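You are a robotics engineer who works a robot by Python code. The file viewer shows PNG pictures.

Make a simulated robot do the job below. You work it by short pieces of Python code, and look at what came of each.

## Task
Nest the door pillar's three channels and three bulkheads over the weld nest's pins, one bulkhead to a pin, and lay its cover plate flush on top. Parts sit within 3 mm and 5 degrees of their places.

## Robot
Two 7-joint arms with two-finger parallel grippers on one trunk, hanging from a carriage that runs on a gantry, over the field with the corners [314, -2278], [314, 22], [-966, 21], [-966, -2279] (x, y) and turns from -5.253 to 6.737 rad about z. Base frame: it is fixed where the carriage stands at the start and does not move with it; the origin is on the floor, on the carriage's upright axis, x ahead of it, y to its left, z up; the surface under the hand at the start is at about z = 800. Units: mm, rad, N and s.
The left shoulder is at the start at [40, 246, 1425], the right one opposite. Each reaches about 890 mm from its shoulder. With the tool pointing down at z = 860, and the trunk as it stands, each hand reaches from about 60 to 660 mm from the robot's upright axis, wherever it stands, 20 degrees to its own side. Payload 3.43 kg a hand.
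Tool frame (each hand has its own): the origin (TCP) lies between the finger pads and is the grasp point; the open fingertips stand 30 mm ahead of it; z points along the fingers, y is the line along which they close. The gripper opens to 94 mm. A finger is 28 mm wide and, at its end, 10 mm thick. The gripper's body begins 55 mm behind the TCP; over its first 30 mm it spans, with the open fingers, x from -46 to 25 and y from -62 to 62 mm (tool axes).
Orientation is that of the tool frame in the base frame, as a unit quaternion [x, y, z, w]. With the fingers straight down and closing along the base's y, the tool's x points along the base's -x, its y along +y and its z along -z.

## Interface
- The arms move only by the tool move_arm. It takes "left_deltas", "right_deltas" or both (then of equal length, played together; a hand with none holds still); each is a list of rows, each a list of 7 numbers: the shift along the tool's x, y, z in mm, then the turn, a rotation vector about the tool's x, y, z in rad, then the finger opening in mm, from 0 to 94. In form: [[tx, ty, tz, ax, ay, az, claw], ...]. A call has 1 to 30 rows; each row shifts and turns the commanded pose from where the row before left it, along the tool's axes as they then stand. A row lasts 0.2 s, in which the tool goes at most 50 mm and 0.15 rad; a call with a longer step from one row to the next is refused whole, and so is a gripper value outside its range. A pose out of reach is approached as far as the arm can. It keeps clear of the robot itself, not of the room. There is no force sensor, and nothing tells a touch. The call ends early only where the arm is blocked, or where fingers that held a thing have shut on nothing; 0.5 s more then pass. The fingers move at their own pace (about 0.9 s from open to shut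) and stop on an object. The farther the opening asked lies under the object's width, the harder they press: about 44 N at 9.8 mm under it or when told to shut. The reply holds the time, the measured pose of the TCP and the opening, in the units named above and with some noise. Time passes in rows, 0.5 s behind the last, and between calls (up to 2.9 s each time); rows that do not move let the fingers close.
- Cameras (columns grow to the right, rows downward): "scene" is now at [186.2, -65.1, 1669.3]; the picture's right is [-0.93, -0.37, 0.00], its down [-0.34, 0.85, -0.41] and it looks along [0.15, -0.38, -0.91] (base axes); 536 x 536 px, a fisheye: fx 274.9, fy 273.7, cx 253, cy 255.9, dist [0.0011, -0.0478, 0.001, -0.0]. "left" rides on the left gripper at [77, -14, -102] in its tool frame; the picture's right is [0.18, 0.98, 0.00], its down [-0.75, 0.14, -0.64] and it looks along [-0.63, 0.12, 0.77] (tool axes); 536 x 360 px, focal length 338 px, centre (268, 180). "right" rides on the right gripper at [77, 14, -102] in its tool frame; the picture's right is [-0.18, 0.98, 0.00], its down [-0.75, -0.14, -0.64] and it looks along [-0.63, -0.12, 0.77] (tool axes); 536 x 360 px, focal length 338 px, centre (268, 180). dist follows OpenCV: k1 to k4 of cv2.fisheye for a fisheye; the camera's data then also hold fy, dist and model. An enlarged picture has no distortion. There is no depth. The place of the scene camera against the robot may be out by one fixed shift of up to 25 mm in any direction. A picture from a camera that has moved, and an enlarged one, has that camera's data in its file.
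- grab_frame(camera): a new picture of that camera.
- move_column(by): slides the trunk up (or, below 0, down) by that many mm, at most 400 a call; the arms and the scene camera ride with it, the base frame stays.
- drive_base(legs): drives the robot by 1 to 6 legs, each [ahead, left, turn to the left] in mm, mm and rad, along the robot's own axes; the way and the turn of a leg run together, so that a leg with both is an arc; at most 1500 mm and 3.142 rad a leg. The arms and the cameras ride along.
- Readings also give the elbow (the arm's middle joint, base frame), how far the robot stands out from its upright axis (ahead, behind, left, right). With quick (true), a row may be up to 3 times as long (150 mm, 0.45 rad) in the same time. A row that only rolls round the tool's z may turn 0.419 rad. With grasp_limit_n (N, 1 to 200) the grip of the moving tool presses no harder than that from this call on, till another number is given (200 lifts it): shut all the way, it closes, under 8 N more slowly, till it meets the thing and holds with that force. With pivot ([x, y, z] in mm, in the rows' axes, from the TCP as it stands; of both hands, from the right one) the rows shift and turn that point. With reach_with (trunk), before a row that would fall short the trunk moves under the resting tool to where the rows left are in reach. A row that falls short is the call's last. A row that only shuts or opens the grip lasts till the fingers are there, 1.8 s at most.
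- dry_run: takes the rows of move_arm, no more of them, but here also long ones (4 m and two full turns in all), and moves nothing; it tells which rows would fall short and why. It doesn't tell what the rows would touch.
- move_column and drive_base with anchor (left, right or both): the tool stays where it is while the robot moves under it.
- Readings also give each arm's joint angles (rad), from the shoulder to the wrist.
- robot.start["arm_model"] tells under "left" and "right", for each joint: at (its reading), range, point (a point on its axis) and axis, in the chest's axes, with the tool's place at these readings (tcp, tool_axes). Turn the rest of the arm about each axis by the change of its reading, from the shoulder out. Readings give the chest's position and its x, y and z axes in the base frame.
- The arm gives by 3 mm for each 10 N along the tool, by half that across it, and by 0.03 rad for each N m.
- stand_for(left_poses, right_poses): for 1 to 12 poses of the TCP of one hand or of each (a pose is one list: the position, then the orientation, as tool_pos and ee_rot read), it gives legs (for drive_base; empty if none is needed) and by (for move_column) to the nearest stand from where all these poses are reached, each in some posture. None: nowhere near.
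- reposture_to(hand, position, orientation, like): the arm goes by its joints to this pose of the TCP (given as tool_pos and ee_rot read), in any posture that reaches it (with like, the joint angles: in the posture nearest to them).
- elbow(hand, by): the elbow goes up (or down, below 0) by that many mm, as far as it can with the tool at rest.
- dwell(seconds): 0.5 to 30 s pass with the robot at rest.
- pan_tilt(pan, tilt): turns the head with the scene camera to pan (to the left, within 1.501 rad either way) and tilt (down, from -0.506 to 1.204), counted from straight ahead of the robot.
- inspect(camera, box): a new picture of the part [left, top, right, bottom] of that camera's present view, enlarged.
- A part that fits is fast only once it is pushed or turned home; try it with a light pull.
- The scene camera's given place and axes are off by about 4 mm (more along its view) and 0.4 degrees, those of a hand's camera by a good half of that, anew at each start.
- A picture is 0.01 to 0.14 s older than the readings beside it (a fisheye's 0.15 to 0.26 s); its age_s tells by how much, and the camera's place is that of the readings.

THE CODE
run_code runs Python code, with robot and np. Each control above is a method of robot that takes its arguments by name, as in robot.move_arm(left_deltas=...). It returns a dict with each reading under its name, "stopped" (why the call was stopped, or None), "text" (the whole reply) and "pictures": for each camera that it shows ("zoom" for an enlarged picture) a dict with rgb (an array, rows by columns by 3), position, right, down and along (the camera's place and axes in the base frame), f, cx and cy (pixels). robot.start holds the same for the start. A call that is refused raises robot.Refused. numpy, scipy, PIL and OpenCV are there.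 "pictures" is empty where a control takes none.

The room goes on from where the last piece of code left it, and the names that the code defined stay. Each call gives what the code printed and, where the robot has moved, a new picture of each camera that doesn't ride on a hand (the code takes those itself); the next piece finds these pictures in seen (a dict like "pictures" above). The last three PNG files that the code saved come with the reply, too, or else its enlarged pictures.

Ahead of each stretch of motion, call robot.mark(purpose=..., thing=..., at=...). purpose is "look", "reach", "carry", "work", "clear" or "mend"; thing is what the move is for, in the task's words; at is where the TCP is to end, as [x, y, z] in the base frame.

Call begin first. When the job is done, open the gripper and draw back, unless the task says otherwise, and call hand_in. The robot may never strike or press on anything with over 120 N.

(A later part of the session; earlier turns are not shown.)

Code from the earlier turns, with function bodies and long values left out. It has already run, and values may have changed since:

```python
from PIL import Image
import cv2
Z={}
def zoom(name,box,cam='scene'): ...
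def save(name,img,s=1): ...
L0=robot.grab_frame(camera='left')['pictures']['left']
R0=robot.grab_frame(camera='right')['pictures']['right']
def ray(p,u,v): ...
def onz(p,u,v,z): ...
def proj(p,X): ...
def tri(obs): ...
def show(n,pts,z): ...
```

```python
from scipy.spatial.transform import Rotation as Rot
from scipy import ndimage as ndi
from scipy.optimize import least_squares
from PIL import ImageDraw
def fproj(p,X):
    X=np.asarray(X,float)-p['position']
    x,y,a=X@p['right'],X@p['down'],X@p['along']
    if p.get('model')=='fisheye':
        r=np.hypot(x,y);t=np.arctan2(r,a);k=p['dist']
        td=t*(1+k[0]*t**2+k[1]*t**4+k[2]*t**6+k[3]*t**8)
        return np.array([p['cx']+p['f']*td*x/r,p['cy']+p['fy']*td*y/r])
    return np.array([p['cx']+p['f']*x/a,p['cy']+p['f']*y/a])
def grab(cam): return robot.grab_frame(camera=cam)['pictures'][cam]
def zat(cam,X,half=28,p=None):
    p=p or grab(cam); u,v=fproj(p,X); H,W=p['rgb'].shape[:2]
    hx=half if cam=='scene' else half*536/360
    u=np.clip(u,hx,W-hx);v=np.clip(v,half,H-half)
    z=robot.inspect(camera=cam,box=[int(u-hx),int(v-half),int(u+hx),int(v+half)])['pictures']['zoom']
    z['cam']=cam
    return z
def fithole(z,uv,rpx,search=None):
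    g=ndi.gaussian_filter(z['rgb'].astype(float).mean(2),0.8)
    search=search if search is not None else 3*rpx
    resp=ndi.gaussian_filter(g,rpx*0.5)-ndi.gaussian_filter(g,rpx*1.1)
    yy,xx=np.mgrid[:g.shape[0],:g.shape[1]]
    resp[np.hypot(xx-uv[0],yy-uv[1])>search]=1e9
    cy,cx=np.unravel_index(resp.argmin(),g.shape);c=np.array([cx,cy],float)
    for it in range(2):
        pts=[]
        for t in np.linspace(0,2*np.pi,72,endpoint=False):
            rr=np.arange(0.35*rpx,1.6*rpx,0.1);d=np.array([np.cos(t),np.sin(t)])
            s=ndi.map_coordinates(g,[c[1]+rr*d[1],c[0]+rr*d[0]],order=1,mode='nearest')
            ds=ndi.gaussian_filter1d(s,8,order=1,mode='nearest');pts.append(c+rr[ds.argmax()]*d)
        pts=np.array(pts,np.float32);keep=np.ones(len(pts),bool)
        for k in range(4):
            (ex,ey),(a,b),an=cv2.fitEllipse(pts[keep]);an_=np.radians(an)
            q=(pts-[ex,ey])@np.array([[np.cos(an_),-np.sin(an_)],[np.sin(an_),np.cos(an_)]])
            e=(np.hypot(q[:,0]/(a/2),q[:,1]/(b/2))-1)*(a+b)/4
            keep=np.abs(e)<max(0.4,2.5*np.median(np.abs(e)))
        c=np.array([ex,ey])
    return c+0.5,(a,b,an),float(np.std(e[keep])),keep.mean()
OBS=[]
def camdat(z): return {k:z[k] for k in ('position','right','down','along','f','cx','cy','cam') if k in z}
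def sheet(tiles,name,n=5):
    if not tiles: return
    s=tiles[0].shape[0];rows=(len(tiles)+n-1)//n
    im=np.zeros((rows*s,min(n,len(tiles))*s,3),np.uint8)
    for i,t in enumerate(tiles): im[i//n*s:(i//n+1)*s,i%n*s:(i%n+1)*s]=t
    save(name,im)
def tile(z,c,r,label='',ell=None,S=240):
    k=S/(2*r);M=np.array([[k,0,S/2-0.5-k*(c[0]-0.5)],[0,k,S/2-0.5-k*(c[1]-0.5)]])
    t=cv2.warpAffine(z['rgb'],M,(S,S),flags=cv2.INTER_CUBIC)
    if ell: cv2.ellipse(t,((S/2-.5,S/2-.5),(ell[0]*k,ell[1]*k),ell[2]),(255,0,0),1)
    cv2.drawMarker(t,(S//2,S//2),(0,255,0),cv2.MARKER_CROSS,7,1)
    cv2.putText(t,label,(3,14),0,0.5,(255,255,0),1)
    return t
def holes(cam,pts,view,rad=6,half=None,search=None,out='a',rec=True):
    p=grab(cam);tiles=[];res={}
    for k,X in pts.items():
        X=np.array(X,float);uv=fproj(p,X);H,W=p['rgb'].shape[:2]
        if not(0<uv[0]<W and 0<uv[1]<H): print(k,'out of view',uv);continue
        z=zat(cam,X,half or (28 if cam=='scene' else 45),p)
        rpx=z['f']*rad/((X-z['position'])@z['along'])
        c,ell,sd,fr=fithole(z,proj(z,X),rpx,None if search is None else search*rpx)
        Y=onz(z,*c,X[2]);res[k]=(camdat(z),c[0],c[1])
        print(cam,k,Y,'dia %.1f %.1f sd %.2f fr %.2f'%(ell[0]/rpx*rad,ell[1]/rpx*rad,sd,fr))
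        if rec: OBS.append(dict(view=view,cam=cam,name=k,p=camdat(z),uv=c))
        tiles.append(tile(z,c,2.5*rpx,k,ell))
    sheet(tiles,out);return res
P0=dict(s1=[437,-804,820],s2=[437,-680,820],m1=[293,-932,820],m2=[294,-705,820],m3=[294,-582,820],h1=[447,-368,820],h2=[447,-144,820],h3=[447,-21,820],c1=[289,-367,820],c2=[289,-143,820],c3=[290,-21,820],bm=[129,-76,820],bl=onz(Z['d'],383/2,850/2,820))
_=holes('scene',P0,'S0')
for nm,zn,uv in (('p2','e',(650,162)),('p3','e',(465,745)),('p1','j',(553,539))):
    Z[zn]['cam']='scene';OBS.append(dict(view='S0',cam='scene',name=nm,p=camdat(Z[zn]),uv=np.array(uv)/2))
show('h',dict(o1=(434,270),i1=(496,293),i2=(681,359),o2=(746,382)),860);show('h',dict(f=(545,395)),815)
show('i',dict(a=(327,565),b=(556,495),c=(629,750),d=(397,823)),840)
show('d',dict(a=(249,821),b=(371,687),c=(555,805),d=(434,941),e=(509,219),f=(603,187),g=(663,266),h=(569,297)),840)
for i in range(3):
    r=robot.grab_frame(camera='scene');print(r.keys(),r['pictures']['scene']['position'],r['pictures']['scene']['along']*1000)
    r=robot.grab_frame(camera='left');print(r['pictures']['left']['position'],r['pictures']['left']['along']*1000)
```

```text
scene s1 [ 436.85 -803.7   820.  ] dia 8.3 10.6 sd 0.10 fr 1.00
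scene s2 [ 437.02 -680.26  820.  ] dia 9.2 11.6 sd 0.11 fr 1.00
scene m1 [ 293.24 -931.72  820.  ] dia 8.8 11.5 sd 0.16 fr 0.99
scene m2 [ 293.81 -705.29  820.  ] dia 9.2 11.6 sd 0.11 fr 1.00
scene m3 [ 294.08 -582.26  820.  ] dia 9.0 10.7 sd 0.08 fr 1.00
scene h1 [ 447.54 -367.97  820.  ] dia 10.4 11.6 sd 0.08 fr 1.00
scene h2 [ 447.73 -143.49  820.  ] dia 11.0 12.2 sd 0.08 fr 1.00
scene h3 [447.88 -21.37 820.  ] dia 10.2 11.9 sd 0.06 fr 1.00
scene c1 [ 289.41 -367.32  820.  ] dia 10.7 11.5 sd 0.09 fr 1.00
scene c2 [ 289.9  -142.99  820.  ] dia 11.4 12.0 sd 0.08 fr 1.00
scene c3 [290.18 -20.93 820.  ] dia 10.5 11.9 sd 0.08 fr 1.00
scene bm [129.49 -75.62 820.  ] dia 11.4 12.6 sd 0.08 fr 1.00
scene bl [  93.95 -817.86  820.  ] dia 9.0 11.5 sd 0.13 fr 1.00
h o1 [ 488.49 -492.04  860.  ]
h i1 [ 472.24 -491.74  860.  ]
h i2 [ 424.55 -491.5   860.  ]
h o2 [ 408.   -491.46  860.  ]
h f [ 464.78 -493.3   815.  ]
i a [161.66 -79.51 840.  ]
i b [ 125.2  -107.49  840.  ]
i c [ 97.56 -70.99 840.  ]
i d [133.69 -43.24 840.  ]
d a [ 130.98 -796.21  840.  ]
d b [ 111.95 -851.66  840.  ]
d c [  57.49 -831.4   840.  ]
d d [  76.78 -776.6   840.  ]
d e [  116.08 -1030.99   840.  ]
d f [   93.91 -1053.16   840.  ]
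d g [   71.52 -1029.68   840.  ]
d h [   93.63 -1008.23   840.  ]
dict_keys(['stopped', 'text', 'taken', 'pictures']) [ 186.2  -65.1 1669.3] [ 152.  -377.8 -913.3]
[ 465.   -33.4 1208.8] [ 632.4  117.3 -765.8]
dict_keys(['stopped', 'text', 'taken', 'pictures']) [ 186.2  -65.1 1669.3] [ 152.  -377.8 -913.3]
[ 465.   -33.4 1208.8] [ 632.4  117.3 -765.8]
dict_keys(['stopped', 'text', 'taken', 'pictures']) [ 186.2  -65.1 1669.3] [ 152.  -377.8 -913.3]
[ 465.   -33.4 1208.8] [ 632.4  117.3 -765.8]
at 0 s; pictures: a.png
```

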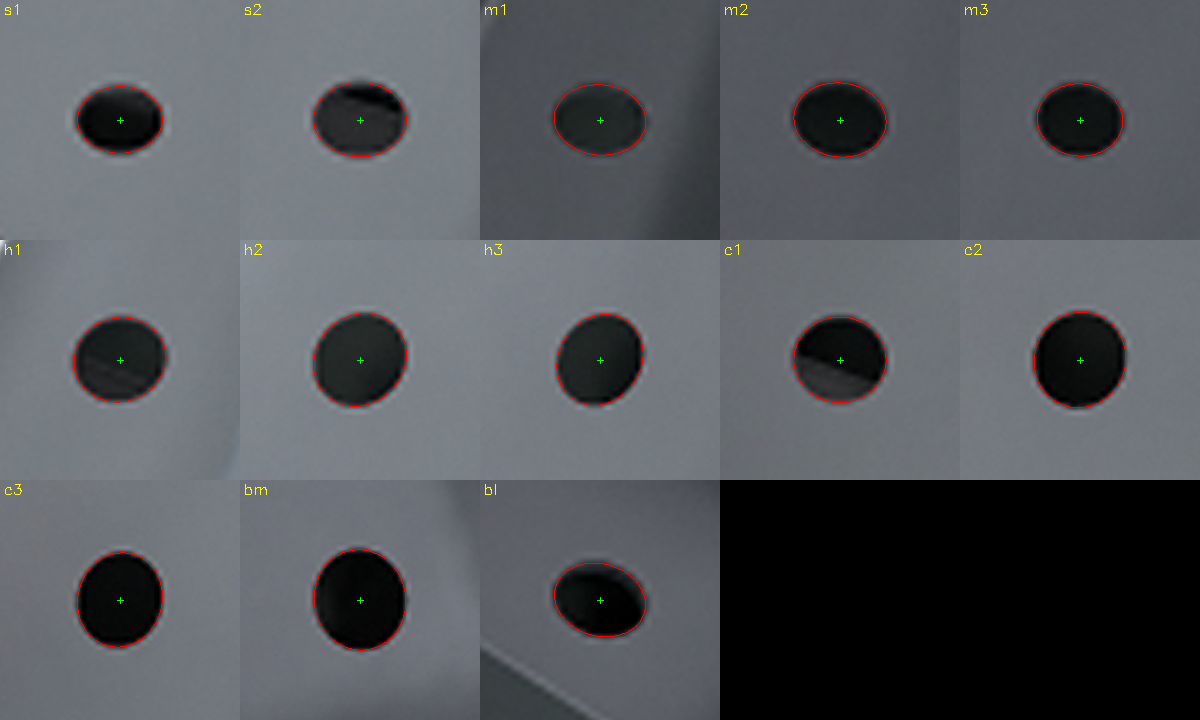

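```python
ST=robot.start
def pose(h,r=None):
    r=r or ST
    return np.array(r[h+'_tool_pos'],float),Rot.from_quat(r[h+'_ee_rot']).as_matrix()
def overlay(z,pts,name,s=2,lines=(),corr=None):
    im=Image.fromarray(z['rgb']).resize((z['rgb'].shape[1]*s,z['rgb'].shape[0]*s),Image.BICUBIC);d=ImageDraw.Draw(im)
    zc=corr(z) if corr else z
    for X in pts:
        u,v=proj(zc,X)*s;d.line([u-5,v,u+5,v],fill='red');d.line([u,v-5,u,v+5],fill='red')
    for L in lines:
        d.line([tuple(proj(zc,X)*s) for X in L],fill='yellow')
    im.save(name+'.png')
def tips(h,r=None):
    r=r or ST
    P,R=pose(h,r);g=r[h+'_finger_gap']/2
    return [P+R@np.array([x,y,30]) for y in (-g,g) for x in (-14,14)]
for h,n in (('left','a'),('right','b')):
    P,R=pose(h);z=zat('scene',P+R@[0,0,0],32);Z['tip'+h]=z;overlay(z,tips(h),n)
_=holes('right',dict(s1=[437,-804,820],s2=[437,-680,820]),'R0',search=6,out='c')
```

```text
right s1 [ 419.83 -776.11  820.  ] dia 8.6 13.3 sd 0.07 fr 1.00
right s2 [ 420.22 -655.67  820.  ] dia 10.4 13.5 sd 0.07 fr 1.00
at 0 s; pictures: a.png, b.png, c.png
```

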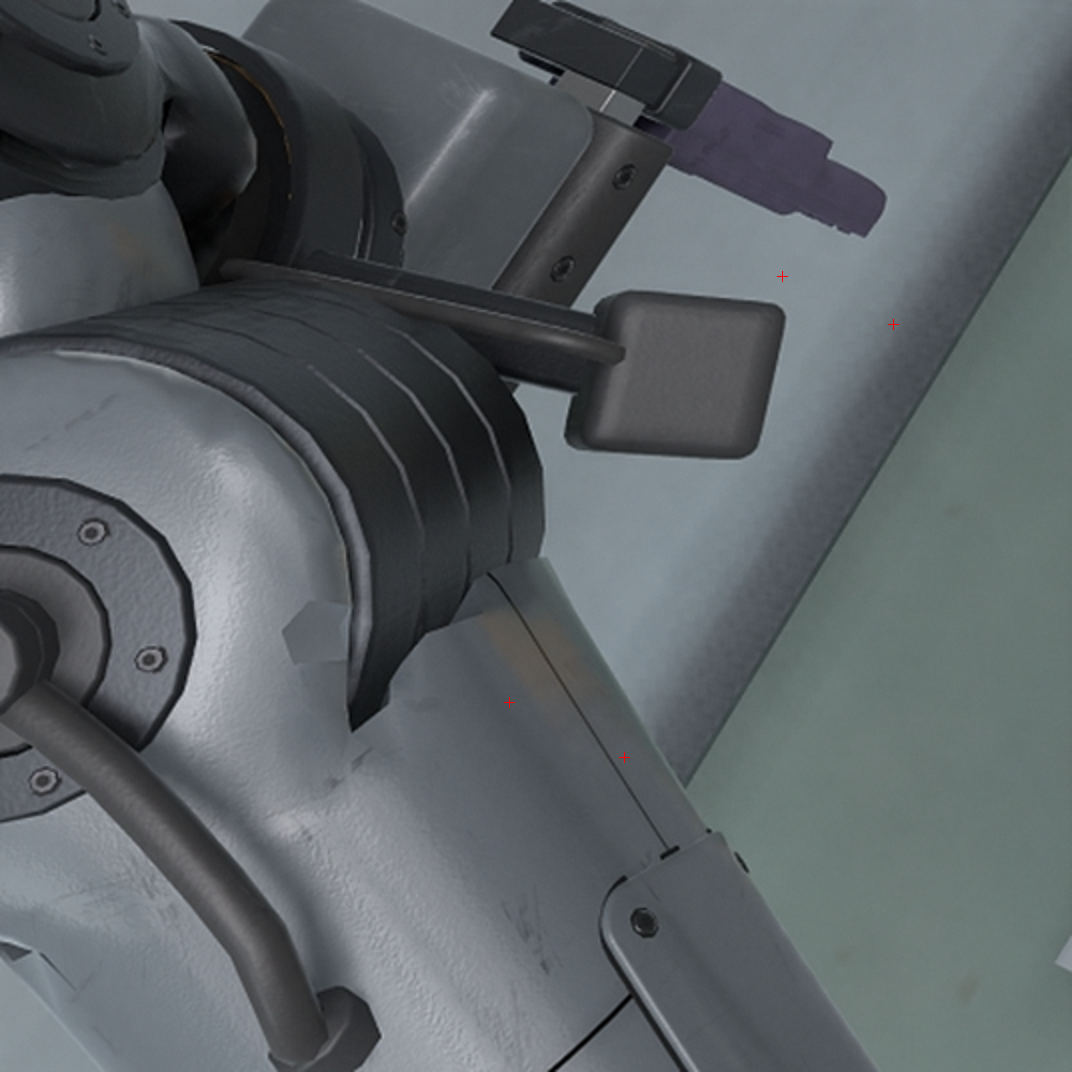

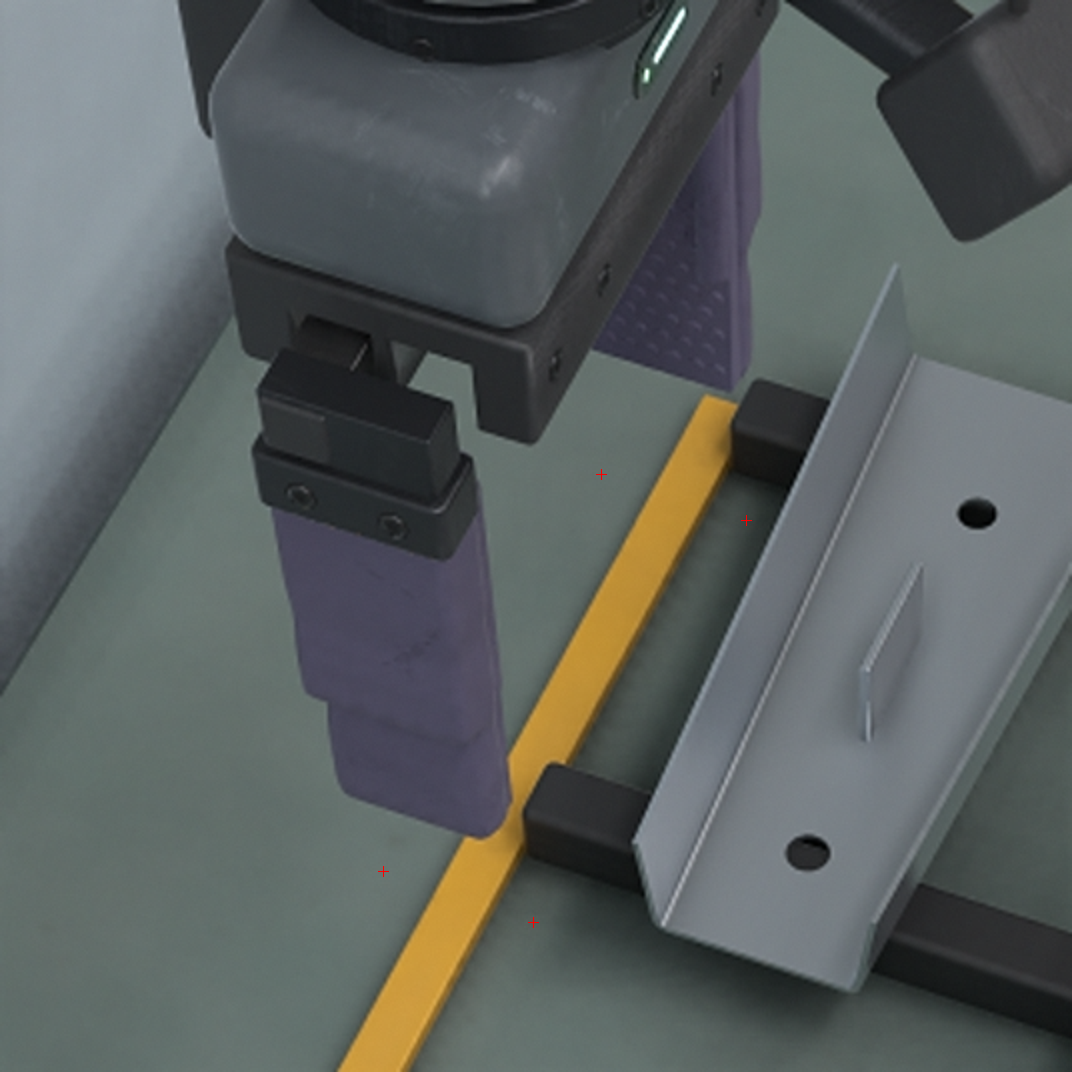

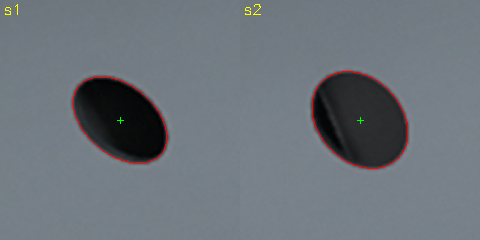

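```python
AM=robot.start['arm_model']
def fk(h,q,full=False):
    m=AM[h];R=np.eye(3);t=np.zeros(3);pts=[]
    for i in range(7):
        a=np.array(m['axis'][i]);p=np.array(m['point'][i]);pts.append(R@p+t)
        Ri=Rot.from_rotvec(a/np.linalg.norm(a)*(q[i]-m['at'][i])).as_matrix()
        t=R@(p-Ri@p)+t;R=R@Ri
    P=R@np.array(m['tcp'])+t;Q=R@np.array(m['tool_axes']).T
    return (P,Q,pts) if full else (P,Q)
def ori(yaw,lean=0):
    # tool down, tool x at heading yaw (deg); lean (deg) about tool x
    c,s=np.cos(np.radians(yaw)),np.sin(np.radians(yaw))
    R=np.array([[c,s,0],[s,-c,0],[0,0,-1.]])
    return R@Rot.from_rotvec([np.radians(lean),0,0]).as_matrix()
def ik(h,P,R,chest,q0):
    rg=np.array(AM[h]['range']);mid=rg.mean(1);w=(rg[:,1]-rg[:,0])/2
    def f(q):
        p,Q=fk(h,q)
        return np.r_[(p+chest-P),200*Rot.from_matrix(Q@R.T).as_rotvec(),1.0*((q-mid)/w)**3]
    s=least_squares(f,np.clip(q0,rg[:,0]+1e-3,rg[:,1]-1e-3),bounds=(rg[:,0],rg[:,1]))
    return s.x,np.linalg.norm(s.fun[:6])
T={'left':[('outer pick',[376,0,870],90),('outer place',[24,-224,900],90),('outer hi',[24,-224,980],90),('outer pick far',[488,0,870],90),('outer place far',[136,-224,900],90),('bm',[114,-52,850],128),('cover',[274,-175,850],90),('cover pl',[80,-400,930],90)],
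'right':[('outer pick',[470,-345,870],270),('outer place',[118,-570,900],270),('outer pick near',[394,-345,870],270),('outer place near',[42,-570,900],270),('mid',[277,-745,850],270),('mid pl',[80,-410,880],270),('short',[420,-717,850],90),('short',[420,-717,850],270),('short pl',[80,-283,880],270),('short pl',[80,-283,880],90),('bs',[78,-1005,850],225),('bl',[79,-790,850],250),('bl pl',[80,-221,900],270)]}
for chest in ([-150,-400,1425],[-170,-400,1325]):
  print(chest)
  for h in T:
    for n,P,y in T[h]:
        best=None
        for q7 in (-2,0,2):
            q,e=ik(h,np.array(P),ori(y),np.array(chest),[0,1.0,0,1.5,0,0,q7])
            if best is None or e<best[1]: best=(q,e)
        q,e=best;print(h,n,y,q,'err %.1f'%e,'elbow',fk(h,q,1)[2][3]+chest)
pl=lambda P,y:list(map(float,P))+list(Rot.from_matrix(ori(y)).as_quat())
print(robot.stand_for(left_poses=[pl(P,y) for n,P,y in T['left']],right_poses=[pl(P,y) for n,P,y in T['right'][1:]]))
```

```text
[-150, -400, 1425]
left outer pick 90 [ 0.42  0.26  0.23  0.98 -0.84 -1.39 -1.06] err 0.0 elbow [  49.37  -58.71 1139.84]
left outer place 90 [-0.59  0.39 -0.6   2.2   0.71 -1.49 -1.57] err 0.0 elbow [-265.62  -40.2  1144.57]
left outer hi 90 [-0.38  0.69 -0.87  2.44  0.78 -1.72 -1.29] err 0.0 elbow [-192.71   43.61 1160.52]
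left outer pick far 90 [ 0.92  0.2   0.15  0.18 -0.   -1.08 -1.82] err 11.3 elbow [ 172.77  -81.13 1250.3 ]
left outer place far 90 [-0.35  0.19 -0.42  2.02  0.47 -1.63 -1.59] err 0.0 elbow [-197.4  -100.6  1100.51]
left bm 128 [ 0.41  1.15 -1.26  1.86 -0.86 -0.59  1.07] err 0.0 elbow [ -35.37  142.81 1275.96]
left cover 90 [ 0.97  0.65 -1.67  1.44 -1.03 -0.4   0.7 ] err 0.0 elbow [ 126.41   25.8  1258.83]
left cover pl 90 [-0.09  0.23 -1.01  1.98  0.26 -1.75 -0.81] err 0.0 elbow [-122.44 -103.57 1088.72]
right outer pick 270 [ 0.9  -0.39 -0.29  0.18 -0.   -1.02 -1.09] err 35.8 elbow [ 151.29 -510.48 1254.6 ]
right outer place 270 [-0.38  0.23 -0.47  2.05  0.51 -1.62 -1.56] err 0.0 elbow [-207.38 -710.32 1105.42]
right outer pick near 270 [ 0.73 -0.31 -0.49  0.47 -0.35 -1.22 -0.68] err 0.0 elbow [ 122.65 -528.73 1206.36]
right outer place near 270 [-0.53  0.38 -0.61  2.18  0.68 -1.53 -1.55] err 0.0 elbow [-250.77 -754.16 1134.73]
right mid 270 [ 0.89  0.86 -1.55  1.39 -0.98 -0.32  0.42] err 0.0 elbow [  80.64 -883.14 1272.54]
right mid pl 270 [-0.14  0.22 -0.96  1.86  0.28 -1.6  -0.88] err 0.0 elbow [-139.19 -695.04 1089.61]
right short 90 [ 0.5   0.13  0.08  0.86 -0.34 -1.35  1.78] err 0.0 elbow [  77.73 -691.18 1144.88]
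right short 270 [ 0.6   0.25 -0.12  0.7  -0.8  -1.19 -0.85] err 0.0 elbow [ 102.38 -725.09 1171.23]
right short pl 270 [ 0.02 -0.04 -1.1   1.56  0.03 -1.61 -0.51] err 0.0 elbow [ -87.78 -603.83 1088.2 ]
right short pl 90 [ 0.05 -0.08 -1.24  1.5   0.72 -1.61  2.08] err 0.0 elbow [ -81.72 -589.14 1090.83]
right bs 225 [ 0.12  1.42 -1.06  1.44 -0.62 -0.04  0.73] err 0.0 elbow [ -85.65 -976.93 1349.18]
right bl 250 [ 0.2   1.26 -1.12  1.89 -0.75 -0.54  0.63] err 0.0 elbow [ -71.51 -960.5  1300.66]
right bl pl 270 [ 0.09 -0.2  -1.14  1.41 -0.   -1.63 -0.42] err 0.0 elbow [ -67.85 -551.85 1100.89]
[-170, -400, 1325]
left outer pick 90 [ 1.36  0.77 -1.86  1.13 -1.11  0.04  0.39] err 0.0 elbow [ 126.35   60.73 1261.56]
left outer place 90 [-0.34  0.66 -0.81  2.46  0.73 -1.81 -1.29] err 0.0 elbow [-202.43   35.67 1051.84]
left outer hi 90 [ 1.4   0.64 -1.85  2.51 -1.47 -0.29  1.88] err 32.1 elbow [ 154.76   23.43 1267.88]
left outer pick far 90 [ 0.91  0.25  0.11  0.49 -0.37 -1.4  -1.47] err 0.0 elbow [ 147.38  -67.86 1147.7 ]
left outer place far 90 [ 1.48  0.68 -2.07  2.19 -1.14 -0.38  1.45] err 0.0 elbow [ 148.91   36.58 1283.5 ]
left bm 128 [ 0.87  1.28 -1.55  2.1  -1.07 -0.48  1.36] err 0.0 elbow [ -31.59  161.55 1243.58]
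left cover 90 [ 1.33  0.69 -1.91  1.66 -1.1  -0.22  0.95] err 0.0 elbow [ 139.93   38.77 1248.75]
left cover pl 90 [-0.09  0.11 -0.86  2.18  0.   -2.01 -0.71] err 5.3 elbow [-141.81 -139.69  985.26]
right outer pick 270 [ 1.04 -0.4  -0.24  0.2  -0.05 -1.24 -1.06] err 14.4 elbow [ 152.15 -506.99 1195.61]
right outer place 270 [ 1.47  0.65 -2.09  2.24 -1.14 -0.41  1.52] err 0.0 elbow [ 152.89 -830.05 1281.42]
right outer pick near 270 [ 0.83 -0.28 -0.41  0.61 -0.91 -1.42 -0.19] err 0.0 elbow [ 127.9  -541.38 1129.48]
right outer place near 270 [-0.32  0.59 -0.75  2.43  0.66 -1.84 -1.31] err 0.0 elbow [-200.96 -815.73 1038.73]
right mid 270 [ 1.26  0.94 -1.8   1.61 -1.09 -0.2   0.64] err 0.0 elbow [  80.62 -902.61 1250.04]
right mid pl 270 [-0.05  0.21 -0.96  2.09  0.25 -1.89 -0.84] err 0.0 elbow [-128.99 -692.19  987.94]
right short 90 [ 0.54  0.05  0.01  1.08  0.56 -1.63  0.98] err 0.0 elbow [  71.31 -662.6  1051.26]
right short 270 [ 1.32  0.5  -1.86  0.89 -1.11  0.08  0.44] err 0.0 elbow [ 169.9  -782.34 1239.86]
right short pl 270 [ 0.11 -0.06 -1.14  1.77  0.25 -1.88 -0.67] err 0.0 elbow [ -79.77 -596.87  992.18]
right short pl 90 [ 0.21 -0.05 -1.27  1.75  0.6  -1.9   2.27] err 0.0 elbow [ -51.64 -601.05  997.06]
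right bs 225 [ 0.1   1.65 -0.94  1.68 -0.73 -0.    0.85] err 0.0 elbow [-112.1  -985.89 1329.36]
right bl 250 [ 0.51  1.43 -1.25  2.13 -0.98 -0.47  0.88] err 0.0 elbow [ -83.93 -977.61 1263.6 ]
right bl pl 270 [ 0.18 -0.23 -1.19  1.61  0.26 -1.89 -0.62] err 0.0 elbow [ -61.27 -542.45 1008.4 ]
{'stopped': None, 'text': 'legs: [[75.0, -375.0, 0.0]]\nby: 0.0', 'legs': [[75.0, -375.0, 0.0]], 'by': 0.0, 'pictures': {}}
at 0 s; pictures: scene
```

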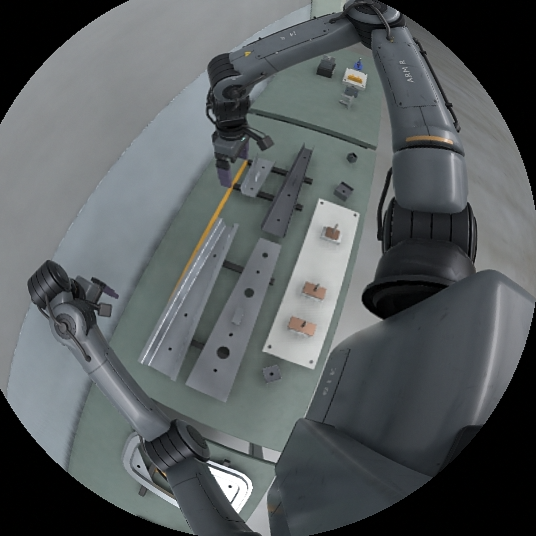

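```python
tl=tips('left')[1];tr=tips('right')[1];print(tl,tr)
def f(s):
    return np.r_[proj(Z['tipleft'],tl-s)-np.array([866,237])/2,proj(Z['tipright'],tr-s)-np.array([731,392])/2]
s=least_squares(f,np.zeros(3));print(s.x,s.fun);SH=s.x
for o in OBS:
    if o['cam']=='scene':
        p=dict(o['p']);p['position']=p['position']+SH;print(o['name'],onz(p,*o['uv'],820))
from scipy.interpolate import CubicSpline
from scipy.spatial.transform import Slerp
def rows_from(P0_,R0_,poses,gaps):
    rows=[];P,R=P0_,R0_
    for (Pn,Rn),g in zip(poses,gaps):
        rows.append([*map(float,R.T@(Pn-P)),*map(float,Rot.from_matrix(R.T@Rn).as_rotvec()),float(g)]);P,R=Pn,Rn
    return rows
def rounded(pts,rad):
    pts=[np.array(p,float) for p in pts];out=[pts[0]]
    rad=np.broadcast_to(rad,max(len(pts)-2,0))
    for i in range(1,len(pts)-1):
        a,b,c=pts[i-1],pts[i],pts[i+1];la,lc=np.linalg.norm(a-b),np.linalg.norm(c-b)
        ra=min(rad[i-1],la*(0.5 if i>1 else 0.7));rc=min(rad[i-1],lc*(0.5 if i<len(pts)-2 else 0.7))
        A=b+(a-b)/la*ra;C=b+(c-b)/lc*rc
        for t in np.linspace(0,1,15): out.append((1-t)**2*A+2*t*(1-t)*b+t*t*C)
    out.append(pts[-1]);out=np.array(out)
    s=np.r_[0,np.cumsum(np.linalg.norm(np.diff(out,axis=0),axis=1))]
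    return (lambda u:np.array([np.interp(u*s[-1],s,out[:,k]) for k in range(3)])),s[-1]
def ease(n,k=3):
    v=np.array([min(1,(i+1)/(k+0.5),(n-i)/(k+0.5)) for i in range(n)]);return np.cumsum(v)/v.sum()
def plan(h,pts,R1=None,gap=None,n=None,rad=40,v=40,w=0.13,start=None,rot=(0,1),spin=None,g0=None):
    P,R=start or pose(h);R1=R if R1 is None else R1
    path,L=rounded([P]+list(pts),rad)
    if spin is None:
        rv=Rot.from_matrix(R1@R.T).as_rotvec();ang=np.linalg.norm(rv);Rf=lambda t:Rot.from_rotvec(rv*t).as_matrix()@R
    else:
        sv=np.array([0,0,np.radians(spin)]);rv=Rot.from_matrix(R1@(Rot.from_rotvec(sv).as_matrix()@R).T).as_rotvec();ang=np.linalg.norm(sv+rv)
        Rf=lambda t:Rot.from_rotvec(rv*t).as_matrix()@Rot.from_rotvec(sv*t).as_matrix()@R
    if n is None:
        n=1
        while max(np.diff(np.r_[0,ease(n)]))*max(L/v,ang/w/(rot[1]-rot[0]))>1: n+=1
    us=ease(n);gap=GAP[h] if gap is None else gap
    poses=[(path(u),Rf(np.clip((u-rot[0])/(rot[1]-rot[0]),0,1))) for u in us]
    return rows_from(P,R,poses,[gap]*n)
GAP={'left':94,'right':94}
LOG={'0':ST}
def report(r):
    for h in ('left','right'):
        P,R=pose(h,r);print(h,P,'yaw %.2f'%(np.degrees(np.arctan2(R[1,0],R[0,0]))%360),'z-axis',np.round(R[:,2]*1000),'gap',r[h+'_finger_gap'],'q',r[h+'_joint angles'],'elb',r[h+'_elbow'])
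    print('t',r['time'],'stopped',r['stopped'],'chest',r['chest position'],r['robot x, y, heading'])
def go(left=None,right=None,**kw):
    global ST
    a={}
    if left: a['left_deltas']=left;GAP['left']=left[-1][6]
    if right: a['right_deltas']=right;GAP['right']=right[-1][6]
    ST=robot.move_arm(**a,**kw);report(ST)
    if ST['stopped']: print(ST['text'])
    return ST
RL=ori(87.1,10);RR=ori(272.8,10);print(RL[:,2],RR[:,2])
rl=plan('left',[[503,0,965]],RL,50,n=16);rr=plan('right',[[378,-345,965]],RR,50,n=16)
print(np.abs(rl).max(0),np.abs(rr).max(0))
print(robot.dry_run(left_deltas=rl,right_deltas=rr)['text'])
```

```text
[ 528.46  -66.9  1076.67] [ 387.61 -530.58 1114.69]
[ -8.05  13.62 -14.47] [-0.61 -0.59  0.51  0.49]
s1 [ 424.53 -777.5   820.  ]
s2 [ 424.7  -656.16  820.  ]
m1 [ 283.37 -903.34  820.  ]
m2 [ 283.92 -680.76  820.  ]
m3 [ 284.19 -559.83  820.  ]
h1 [ 435.04 -349.19  820.  ]
h2 [ 435.22 -128.53  820.  ]
h3 [435.37  -8.5  820.  ]
c1 [ 279.6  -348.56  820.  ]
c2 [ 280.08 -128.05  820.  ]
c3 [280.35  -8.07 820.  ]
bm [122.41 -61.82 820.  ]
bl [  87.47 -791.41  820.  ]
p2 [  78.76 -383.16  820.  ]
p3 [  78.98 -248.09  820.  ]
p1 [  77.76 -631.15  820.  ]
[-0.17  0.01 -0.98] [ 0.17  0.01 -0.98]
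[ 3.03  1.1  10.84  0.01  0.01  0.12 50.  ] [ 9.11 10.77 13.16  0.01  0.01  0.12 50.  ]
left hand would fall short: row 2, 3, 4, 5, 6, 7, 8, 9, 10, 11, 12, 13, 14, 15, 16 (row 2: the arm would meet the robot's body; short by 4.0 mm and 0.035 rad; another posture of the arm reaches the last pose; with reach_with the robot looks for a place from which the rows are in reach)
right hand would fall short: row 15, 16 (row 15: joint 1, 2 at its end (1 is at the shoulder); short by 3.0 mm and 0.017 rad; another posture of the arm reaches the last pose; with reach_with the robot looks for a place from which the rows are in reach)
at 0 s; pictures: scene
```

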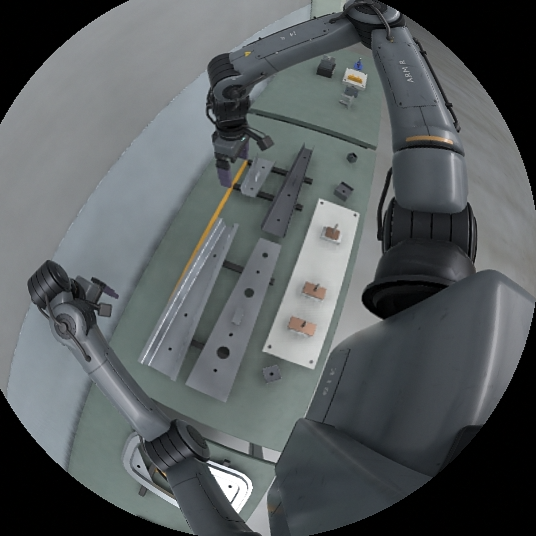

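```python
def swivel(h,q):
    P,Q,pts=fk(h,q,1);S,E,W=pts[1],pts[3],pts[5];a=(W-S)/np.linalg.norm(W-S)
    out=np.array([0,1. if h=='left' else -1,0]);out=out-a*(out@a);out/=np.linalg.norm(out)
    up=np.cross(a,out)*(1 if h=='left' else -1)
    e=E-S;return np.degrees(np.arctan2(e@up,e@out))
def iks(h,P,R,chest,sw,q0):
    def f(q):
        p,Q=fk(h,q)
        return np.r_[(p+chest-P),200*Rot.from_matrix(Q@R.T).as_rotvec(),2*(swivel(h,q)-sw)]
    s=least_squares(f,q0);rg=np.array(AM[h]['range'])
    return s.x,np.linalg.norm(s.fun),np.minimum(s.x-rg[:,0],rg[:,1]-s.x).min()
print(swivel('left',AM['left']['at']),swivel('right',AM['right']['at']))
c0=np.array([0,0,1425.]);c1=np.array([-120,-280,1425.])
K={'left':[([503,-5,965],RL,c0),([490,-5,875],RL,c0),([490,-5,990],RL,c0),([140,-224,990],RL,c1),([140,-224,905],RL,c1)],
'right':[([378,-345,965],RR,c0),([394,-345,875],RR,c0),([44,-570,990],RR,c1),([44,-570,905],RR,c1),([283,-745,855],ori(270),c1),([83,-410,885],ori(270),c1)]}
for h in K:
    for P,R,c in K[h]:
        print(h,P)
        q=np.array([0.2,0.2,-0.3,1.5,0,-1.5,-1.0])
        for sw in (-80,-60,-40,-20,0,20):
            q,e,m=iks(h,np.array(P),R,c,sw,q);print('   ',sw,q,'e %.1f m %.2f'%(e,m),fk(h,q,1)[2][3])
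```

```text
-82.53242659109812 41.06546182980548
left [503, -5, 965]
    -80 [ 0.47 -0.25 -0.47  1.14  0.35 -1.84 -1.44] e 0.0 m 0.15 [ 213.06  149.56 -276.54]
    -60 [ 0.9  -0.25 -1.4   0.48  1.94 -2.66 -2.61] e 18.6 m -0.65 [ 294.27  133.9  -196.2 ]
    -40 [ 0.97 -0.21 -1.75  0.46  2.02 -3.01 -2.51] e 22.4 m -1.00 [ 305.53  144.65 -186.93]
    -20 [ 1.05 -0.2  -2.03  0.47  2.11 -3.26 -2.39] e 27.7 m -1.26 [ 315.65  152.18 -175.89]
    0 [ 1.11 -0.2  -2.28  0.49  2.23 -3.47 -2.25] e 34.5 m -1.46 [ 324.45  154.46 -162.58]
    20 [ 1.17 -0.23 -2.51  0.51  2.38 -3.64 -2.07] e 42.3 m -1.63 [ 330.44  149.95 -148.8 ]
left [490, -5, 875]
    -80 [ 0.44 -0.27 -0.38  0.92  0.12 -1.59 -1.29] e 0.0 m 0.13 [ 204.76  144.51 -279.78]
    -60 [ 0.58 -0.21 -0.32  0.74 -0.81 -1.49 -0.43] e 0.0 m 0.19 [ 245.07  164.93 -259.04]
    -40 [ 0.7  -0.19 -0.43  0.58 -1.04 -1.34 -0.17] e 0.0 m 0.21 [ 274.22  169.27 -234.49]
    -20 [ 0.79 -0.18 -0.57  0.47 -1.14 -1.18 -0.03] e 0.0 m 0.22 [ 292.13  167.43 -214.45]
    0 [ 0.85 -0.19 -0.72  0.39 -1.19 -1.02  0.06] e 0.0 m 0.21 [ 303.49  161.69 -197.98]
    20 [ 0.91 -0.21 -0.85  0.32 -1.21 -0.88  0.13] e 0.0 m 0.19 [ 310.39  153.55 -184.57]
left [490, -5, 990]
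    -80 [ 0.43 -0.24 -0.45  1.27  0.19 -1.92 -1.3 ] e 0.0 m 0.08 [ 201.33  153.68 -284.91]
    -60 [ 0.8  -0.2  -1.11  0.76  1.67 -2.34 -2.41] e 0.0 m -0.33 [ 284.14  150.75 -216.91]
    -40 [ 1.01 -0.22 -1.76  0.46  1.96 -3.05 -2.49] e 2.5 m -1.04 [ 310.33  142.25 -178.55]
    -20 [ 1.08 -0.21 -2.06  0.47  2.06 -3.33 -2.38] e 8.3 m -1.33 [ 320.87  149.52 -165.9 ]
    0 [ 1.15 -0.21 -2.3   0.5   2.18 -3.55 -2.25] e 15.7 m -1.54 [ 329.73  151.85 -151.38]
    20 [ 1.22 -0.24 -2.53  0.52  2.35 -3.72 -2.06] e 24.4 m -1.71 [ 335.5   147.21 -136.52]
left [140, -224, 990]
    -80 [-0.28 -0.09 -0.45  2.1  -0.28 -2.06 -0.92] e 0.0 m -0.06 [ -24.57  202.09 -331.13]
    -60 [-0.09  0.17 -0.77  2.09  0.38 -2.07 -1.18] e 0.0 m -0.06 [  32.47  282.92 -338.17]
    -40 [ 0.2   0.33 -1.14  2.06  0.98 -2.15 -1.4 ] e 0.0 m -0.15 [ 118.27  330.24 -320.27]
    -20 [ 0.52  0.38 -1.51  2.    1.45 -2.29 -1.54] e 0.0 m -0.29 [ 204.77  343.35 -281.38]
    0 [ 0.82  0.34 -1.86  1.95  1.81 -2.46 -1.58] e 0.0 m -0.46 [ 275.54  329.96 -230.8 ]
    20 [ 1.07  0.23 -2.16  1.9   2.1  -2.63 -1.56] e 0.0 m -0.64 [ 325.74  296.48 -177.71]
left [140, -224, 905]
    -80 [-0.29 -0.13 -0.32  1.87 -0.64 -1.85 -0.7 ] e 0.0 m 0.16 [ -28.07  193.93 -329.24]
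    -60 [-0.15  0.14 -0.75  1.88  0.47 -1.83 -1.32] e 0.0 m 0.17 [  12.94  273.78 -338.04]
    -40 [ 0.15  0.26 -1.17  1.78  1.31 -1.98 -1.76] e 0.0 m 0.03 [ 102.8   304.11 -329.34]
    -20 [ 0.43  0.28 -1.52  1.69  1.74 -2.2  -1.89] e 0.0 m -0.28 [ 180.82  311.35 -302.8 ]
    0 [ 0.68  0.25 -1.85  1.62  2.02 -2.42 -1.88] e 0.0 m -0.55 [ 243.1   301.75 -267.25]
    20 [ 0.88  0.16 -2.15  1.57  2.24 -2.63 -1.8 ] e 0.0 m -0.77 [ 289.89  275.63 -229.01]
right [378, -345, 965]
    -80 [-0.08  0.31 -0.18  1.93  1.43 -1.83 -2.79] e 0.0 m 0.04 [  43.87 -343.85 -325.85]
    -60 [ 0.04  0.56 -0.48  1.86  1.84 -2.02 -2.88] e 0.0 m -0.38 [  79.88 -415.17 -292.55]
    -40 [ 0.23  0.76 -0.84  1.81  2.1  -2.2  -2.84] e 0.0 m -0.63 [ 120.13 -463.72 -248.98]
    -20 [ 0.52  0.88 -1.29  1.77  2.31 -2.37 -2.74] e 0.0 m -0.84 [ 166.18 -489.38 -201.65]
    0 [ 0.87  0.9  -1.8   1.74  2.5  -2.52 -2.61] e 0.0 m -1.03 [ 214.8  -492.58 -156.41]
    20 [ 1.16  0.81 -2.25  1.71  2.68 -2.63 -2.46] e 0.0 m -1.21 [ 261.7  -475.72 -117.88]
right [394, -345, 875]
    -80 [-0.09  0.25  0.25  1.64 -1.18 -1.24 -0.65] e 0.0 m 0.28 [  40.66 -336.26 -328.05]
    -60 [-0.06  0.49  0.    1.64 -1.21 -1.05 -0.33] e 0.0 m 0.26 [  52.22 -406.22 -299.96]
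    -40 [ 0.03  0.73 -0.31  1.66 -1.13 -0.86 -0.1 ] e 0.0 m 0.34 [  76.51 -465.52 -257.48]
    -20 [ 0.25  0.94 -0.74  1.68 -0.99 -0.68  0.12] e 0.0 m 0.47 [ 115.87 -507.77 -203.85]
    0 [ 0.69  1.06 -1.38  1.7  -0.82 -0.53  0.33] e 0.0 m 0.64 [ 167.81 -526.39 -144.5 ]
    20 [ 1.21  1.   -2.09  1.73 -0.62 -0.4   0.55] e 0.0 m 0.48 [ 226.89 -516.9   -86.7 ]
right [44, -570, 990]
    -80 [-0.61  0.21  0.39  2.5  -2.03 -1.09  0.31] e 0.0 m -0.57 [-123.39 -327.96 -286.97]
    -60 [-0.71  0.5   0.25  2.51 -1.67 -1.05  0.31] e 0.0 m -0.20 [-128.4  -416.57 -241.55]
    -40 [-0.77  0.83  0.09  2.52 -1.33 -1.02  0.35] e 0.0 m -0.01 [ -95.1  -498.15 -184.39]
    -20 [-0.73  1.17 -0.13  2.53 -1.01 -0.98  0.42] e 0.0 m -0.02 [ -27.48 -556.3  -122.54]
    0 [ 0.19  1.46 -1.21  2.54 -0.69 -0.96  0.51] e 0.0 m -0.02 [  63.49 -579.48  -64.  ]
    20 [ 1.68  1.23 -2.86  2.54 -0.39 -0.95  0.6 ] e 0.0 m -0.29 [ 163.23 -562.85  -16.45]
right [44, -570, 905]
    -80 [-0.9   0.2   0.22  2.27 -0.7  -1.11 -0.9 ] e 0.0 m 0.24 [-200.11 -318.99 -229.74]
    -60 [-0.9   0.52  0.06  2.27 -0.64 -1.05 -0.61] e 0.0 m 0.24 [-171.23 -415.35 -206.16]
    -40 [-0.85  0.84 -0.14  2.28 -0.53 -1.   -0.34] e 0.0 m 0.24 [-112.   -494.98 -175.3 ]
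    -20 [-0.63  1.14 -0.49  2.28 -0.41 -0.96 -0.09] e 0.0 m 0.23 [ -28.43 -547.97 -141.34]
    0 [ 0.24  1.32 -1.48  2.28 -0.26 -0.94  0.14] e 0.0 m 0.23 [  69.73 -567.16 -108.75]
    20 [ 1.18  1.16 -2.54  2.28 -0.11 -0.92  0.38] e 0.0 m 0.02 [ 170.29 -549.61  -81.79]
right [283, -745, 855]
    -80 [ 0.13  0.4   0.37  1.21 -1.31 -1.24 -0.71] e 0.0 m 0.16 [ 108.94 -387.2  -301.82]
    -60 [ 0.14  0.59  0.07  1.2  -1.33 -0.99 -0.46] e 0.0 m 0.13 [ 110.47 -435.34 -273.85]
    -40 [ 0.21  0.77 -0.27  1.23 -1.26 -0.72 -0.26] e 0.0 m 0.20 [ 120.25 -476.85 -236.84]
    -20 [ 0.38  0.94 -0.72  1.27 -1.14 -0.47 -0.07] e 0.0 m 0.32 [ 141.74 -508.19 -191.66]
    0 [ 0.72  1.05 -1.32  1.31 -0.97 -0.25  0.14] e 0.0 m 0.50 [ 175.27 -524.35 -141.62]
    20 [ 1.16  1.02 -2.03  1.36 -0.74 -0.06  0.37] e 0.0 m 0.54 [ 218.81 -520.48  -92.31]
right [83, -410, 885]
    -80 [-0.35 -0.06 -0.61  1.93  1.94 -1.31 -2.95] e 0.0 m -0.47 [ -50.83 -209.34 -325.76]
    -60 [-0.1   0.06 -0.65  1.79  2.98 -1.47 -3.9 ] e 0.0 m -1.52 [  30.15 -246.57 -340.04]
    -40 [-0.08  0.31 -0.58  1.91  4.27 -1.34 -5.21] e 0.0 m -2.80 [  38.18 -331.58 -329.29]
    -20 [ 0.11  0.51 -0.89  1.96  4.59 -1.17 -5.22] e 0.0 m -3.13 [  91.92 -389.74 -304.02]
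    0 [ 0.41  0.62 -1.29  2.    4.82 -1.01 -5.11] e 0.0 m -3.35 [ 163.74 -418.71 -265.81]
    20 [ 0.76  0.62 -1.73  2.03  5.04 -0.86 -4.97] e 0.0 m -3.57 [ 238.99 -416.85 -216.8 ]
at 0 s; pictures: none, as the robot has not moved
```

```python
def ik5(h,P,R,chest,q5,q0):
    def f(q):
        p,Q=fk(h,q)
        return np.r_[(p+chest-P),200*Rot.from_matrix(Q@R.T).as_rotvec(),100*(q[4]-q5)]
    s=least_squares(f,q0);rg=np.array(AM[h]['range'])
    return s.x,np.linalg.norm(s.fun),np.minimum(s.x-rg[:,0],rg[:,1]-s.x).min()
def scan(h,P,R,c,q7=-1):
    print(h,P,c)
    q,_,_=ik5(h,np.array(P),R,c,0,np.array([0.2,0.0,-0.3,1.5,0,-1.5,q7]))
    # walk along the self-motion in both directions
    rg=np.array(AM[h]['range'])
    def F(q):
        p,Q=fk(h,q);return np.r_[(p+c-P),200*Rot.from_matrix(Q@R.T).as_rotvec()]
    out=[]
    for sg in (1,-1):
        x=q.copy();d=np.zeros(7);d[4]=sg;L=[]
        for i in range(50):
            J=np.array([(F(x+1e-5*e)-F(x))/1e-5 for e in np.eye(7)]).T;n=np.linalg.svd(J)[2][-1];n*=np.sign(n@d);d=n
            x=x+0.1*n
            for k in range(3): x=x-np.linalg.pinv(J)@F(x)
            if i%6==2: L.append(x.copy())
        out+=L[::-1] if sg==1 else L
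    for x in out:
        m=np.minimum(x-rg[:,0],rg[:,1]-x).min()
        if m>0: print('   ',x,'m %.2f e %.1f'%(m,np.linalg.norm(F(x))),fk(h,x,1)[2][3])
RLn=ori(92.9,-10);RRf=ori(267.1,-10)
c1=np.array([-150,-280,1425.])
for a in [('left',[490,-5,875],RL,c0),('left',[490,-5,990],RL,c0),('left',[140,-224,990],RL,c1),('left',[378,-5,875],RLn,c0),('left',[378,-5,990],RLn,c0),('left',[28,-224,990],RLn,c1),('right',[394,-345,990],RR,c0),('right',[44,-570,990],RR,c1),('right',[474,-345,875],RRf,c0),('right',[474,-345,990],RRf,c0),('right',[122,-570,990],RRf,c1)]: scan(*a)
```

```text
left [490, -5, 875] [   0.    0. 1425.]
    [ 0.49 -0.34 -0.39  0.81  0.66 -1.54 -1.76] m 0.06 e 0.0 [ 212.66  120.97 -265.08]
    [ 0.44 -0.28 -0.39  0.91  0.23 -1.58 -1.37] m 0.12 e 0.0 [ 204.79  141.3  -278.57]
    [ 0.46 -0.25 -0.33  0.91 -0.23 -1.58 -0.98] m 0.15 e 0.0 [ 210.3   153.07 -279.44]
    [ 0.53 -0.23 -0.3   0.81 -0.66 -1.54 -0.59] m 0.18 e 0.0 [ 231.64  161.53 -268.08]
    [ 0.67 -0.19 -0.39  0.61 -1.   -1.38 -0.22] m 0.21 e 0.0 [ 267.86  168.84 -240.54]
    [ 0.84 -0.19 -0.68  0.41 -1.18 -1.06  0.04] m 0.21 e 0.0 [ 301.09  163.43 -201.86]
    [ 0.97 -0.25 -1.05  0.23 -1.23 -0.68  0.19] m 0.16 e 0.0 [ 315.01  137.54 -168.3 ]
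left [490, -5, 990] [   0.    0. 1425.]
    [ 0.5  -0.2  -0.63  1.21  0.69 -1.96 -1.66] m 0.05 e 0.0 [ 219.93  162.33 -276.32]
    [ 0.43 -0.23 -0.47  1.27  0.23 -1.92 -1.33] m 0.08 e 0.0 [ 202.35  154.66 -284.65]
    [ 0.41 -0.29 -0.29  1.27 -0.23 -1.92 -1.  ] m 0.08 e 0.0 [ 195.43  140.38 -283.56]
    [ 0.43 -0.36 -0.11  1.21 -0.69 -1.95 -0.67] m 0.04 e 0.0 [ 200.75  123.18 -273.47]
left [140, -224, 990] [-150. -280. 1425.]
left [378, -5, 875] [   0.    0. 1425.]
    [-0.02 -0.31 -0.62  1.42  1.25 -1.18 -2.15] m 0.09 e 0.0 [  59.23  125.17 -317.4 ]
    [ 0.05 -0.11 -0.83  1.47  1.04 -1.37 -1.73] m 0.29 e 0.0 [  78.2   186.88 -332.84]
    [ 0.07  0.01 -0.87  1.54  0.66 -1.45 -1.3 ] m 0.41 e 0.0 [  85.08  225.5  -336.6 ]
    [ 0.09  0.07 -0.84  1.58  0.22 -1.47 -0.9 ] m 0.47 e 0.0 [  90.21  247.54 -336.51]
    [ 0.12  0.1  -0.8   1.58 -0.22 -1.47 -0.5 ] m 0.50 e 0.0 [ 101.32  257.99 -334.46]
    [ 0.18  0.11 -0.77  1.54 -0.66 -1.45 -0.09] m 0.51 e 0.0 [ 123.19  261.34 -329.56]
    [ 0.3   0.12 -0.84  1.47 -1.04 -1.37  0.34] m 0.43 e 0.0 [ 160.5   264.42 -317.66]
    [ 0.5   0.17 -1.08  1.42 -1.25 -1.19  0.74] m 0.22 e 0.0 [ 216.87  275.09 -289.21]
    [ 0.76  0.19 -1.44  1.42 -1.23 -0.92  1.05] m 0.23 e 0.0 [ 276.66  280.43 -242.04]
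    [ 1.03  0.14 -1.82  1.45 -1.12 -0.66  1.29] m 0.35 e 0.0 [ 326.45  264.73 -182.66]
    [ 1.27  0.01 -2.18  1.49 -0.93 -0.43  1.54] m 0.39 e 0.0 [ 358.41  223.96 -117.82]
    [ 1.47 -0.2  -2.51  1.53 -0.69 -0.24  1.8 ] m 0.06 e 0.0 [364.16 160.9  -58.29]
left [378, -5, 990] [   0.    0. 1425.]
    [ 0.44  0.17 -1.27  1.77  1.18 -1.9  -1.42] m 0.11 e 0.0 [ 193.    272.52 -302.75]
    [ 0.28  0.15 -1.06  1.83  0.72 -1.82 -1.16] m 0.19 e 0.0 [ 148.49  269.76 -321.62]
    [ 0.16  0.1  -0.87  1.86  0.24 -1.79 -0.88] m 0.22 e 0.0 [ 114.33  257.53 -331.83]
    [ 0.08  0.02 -0.69  1.86 -0.24 -1.79 -0.6 ] m 0.22 e 0.0 [  90.87  233.46 -336.17]
    [ 0.03 -0.1  -0.51  1.83 -0.72 -1.82 -0.31] m 0.19 e 0.0 [  78.36  197.53 -334.55]
    [ 0.01 -0.26 -0.33  1.77 -1.19 -1.9  -0.05] m 0.11 e 0.0 [  74.12  149.24 -324.34]
left [28, -224, 990] [-150. -280. 1425.]
    [ 0.86  0.31 -2.29  2.29  1.46 -1.91 -0.68] m 0.01 e 0.0 [ 277.73  326.96 -229.61]
    [ 0.63  0.48 -2.    2.31  1.04 -1.84 -0.58] m 0.17 e 0.0 [ 213.12  378.15 -261.49]
    [ 0.37  0.57 -1.69  2.33  0.62 -1.79 -0.46] m 0.18 e 0.0 [ 145.31  403.41 -282.76]
    [ 0.11  0.58 -1.37  2.34  0.21 -1.77 -0.32] m 0.17 e 0.0 [  78.75  405.72 -298.01]
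    [-0.13  0.5  -1.06  2.34 -0.22 -1.77 -0.18] m 0.17 e 0.0 [  14.75  385.33 -309.47]
    [-0.33  0.35 -0.79  2.33 -0.66 -1.8  -0.03] m 0.18 e 0.0 [ -43.76  340.19 -316.09]
    [-0.48  0.12 -0.55  2.31 -1.12 -1.85  0.1 ] m 0.16 e 0.0 [ -91.13  269.72 -313.07]
right [394, -345, 990] [   0.    0. 1425.]
    [-0.07  0.31 -0.14  1.97  1.2  -1.86 -2.59] m 0.14 e 0.0 [  49.01 -345.16 -325.35]
    [-0.12  0.12  0.06  2.02  0.73 -1.79 -2.36] m 0.22 e 0.0 [  30.96 -289.01 -337.37]
    [-0.12 -0.04  0.25  2.05  0.24 -1.76 -2.11] m 0.25 e 0.0 [  28.71 -240.66 -339.96]
    [-0.07 -0.18  0.44  2.05 -0.24 -1.76 -1.85] m 0.22 e 0.0 [  43.97 -199.3  -336.92]
    [ 0.03 -0.3   0.65  2.02 -0.72 -1.79 -1.6 ] m 0.10 e 0.0 [  76.24 -165.2  -328.42]
    [ 0.2  -0.4   0.89  1.98 -1.17 -1.86 -1.38] m 0.00 e 0.0 [ 123.59 -137.06 -311.18]
right [44, -570, 990] [-150. -280. 1425.]
    [-0.73  0.2  -0.19  2.49  1.18 -1.55 -2.53] m 0.03 e 0.0 [-160.3  -306.87 -268.19]
    [-0.79 -0.08  0.01  2.5   0.71 -1.52 -2.4 ] m 0.02 e 0.0 [-178.19 -217.85 -259.46]
    [-0.79 -0.35  0.21  2.5   0.24 -1.5  -2.25] m 0.01 e 0.0 [-165.16 -137.3  -248.56]
right [474, -345, 875] [   0.    0. 1425.]
    [ 0.38  0.09 -0.06  1.07  1.12 -1.7  -2.64] m 0.31 e 0.0 [ 194.55 -275.09 -301.68]
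    [ 0.3   0.1   0.01  1.2   0.69 -1.71 -2.26] m 0.30 e 0.0 [ 168.86 -278.96 -313.13]
    [ 0.26  0.08  0.12  1.27  0.23 -1.71 -1.89] m 0.30 e 0.0 [ 155.5  -277.57 -318.44]
    [ 0.26  0.07  0.24  1.27 -0.23 -1.71 -1.53] m 0.30 e 0.0 [ 155.76 -276.25 -318.48]
    [ 0.3   0.07  0.34  1.2  -0.69 -1.71 -1.17] m 0.30 e 0.0 [ 168.75 -279.74 -313.1 ]
    [ 0.38  0.1   0.39  1.07 -1.12 -1.7  -0.79] m 0.31 e 0.0 [ 191.27 -292.49 -301.17]
    [ 0.76  0.59 -0.92  0.92 -1.43 -0.55  0.17] m 0.04 e 0.0 [ 257.01 -414.85 -200.47]
    [ 0.94  0.65 -1.36  0.99 -1.3  -0.25  0.32] m 0.16 e 0.0 [ 276.36 -427.13 -164.7 ]
right [474, -345, 990] [   0.    0. 1425.]
right [122, -570, 990] [-150. -280. 1425.]
at 0 s; pictures: none, as the robot has not moved
```

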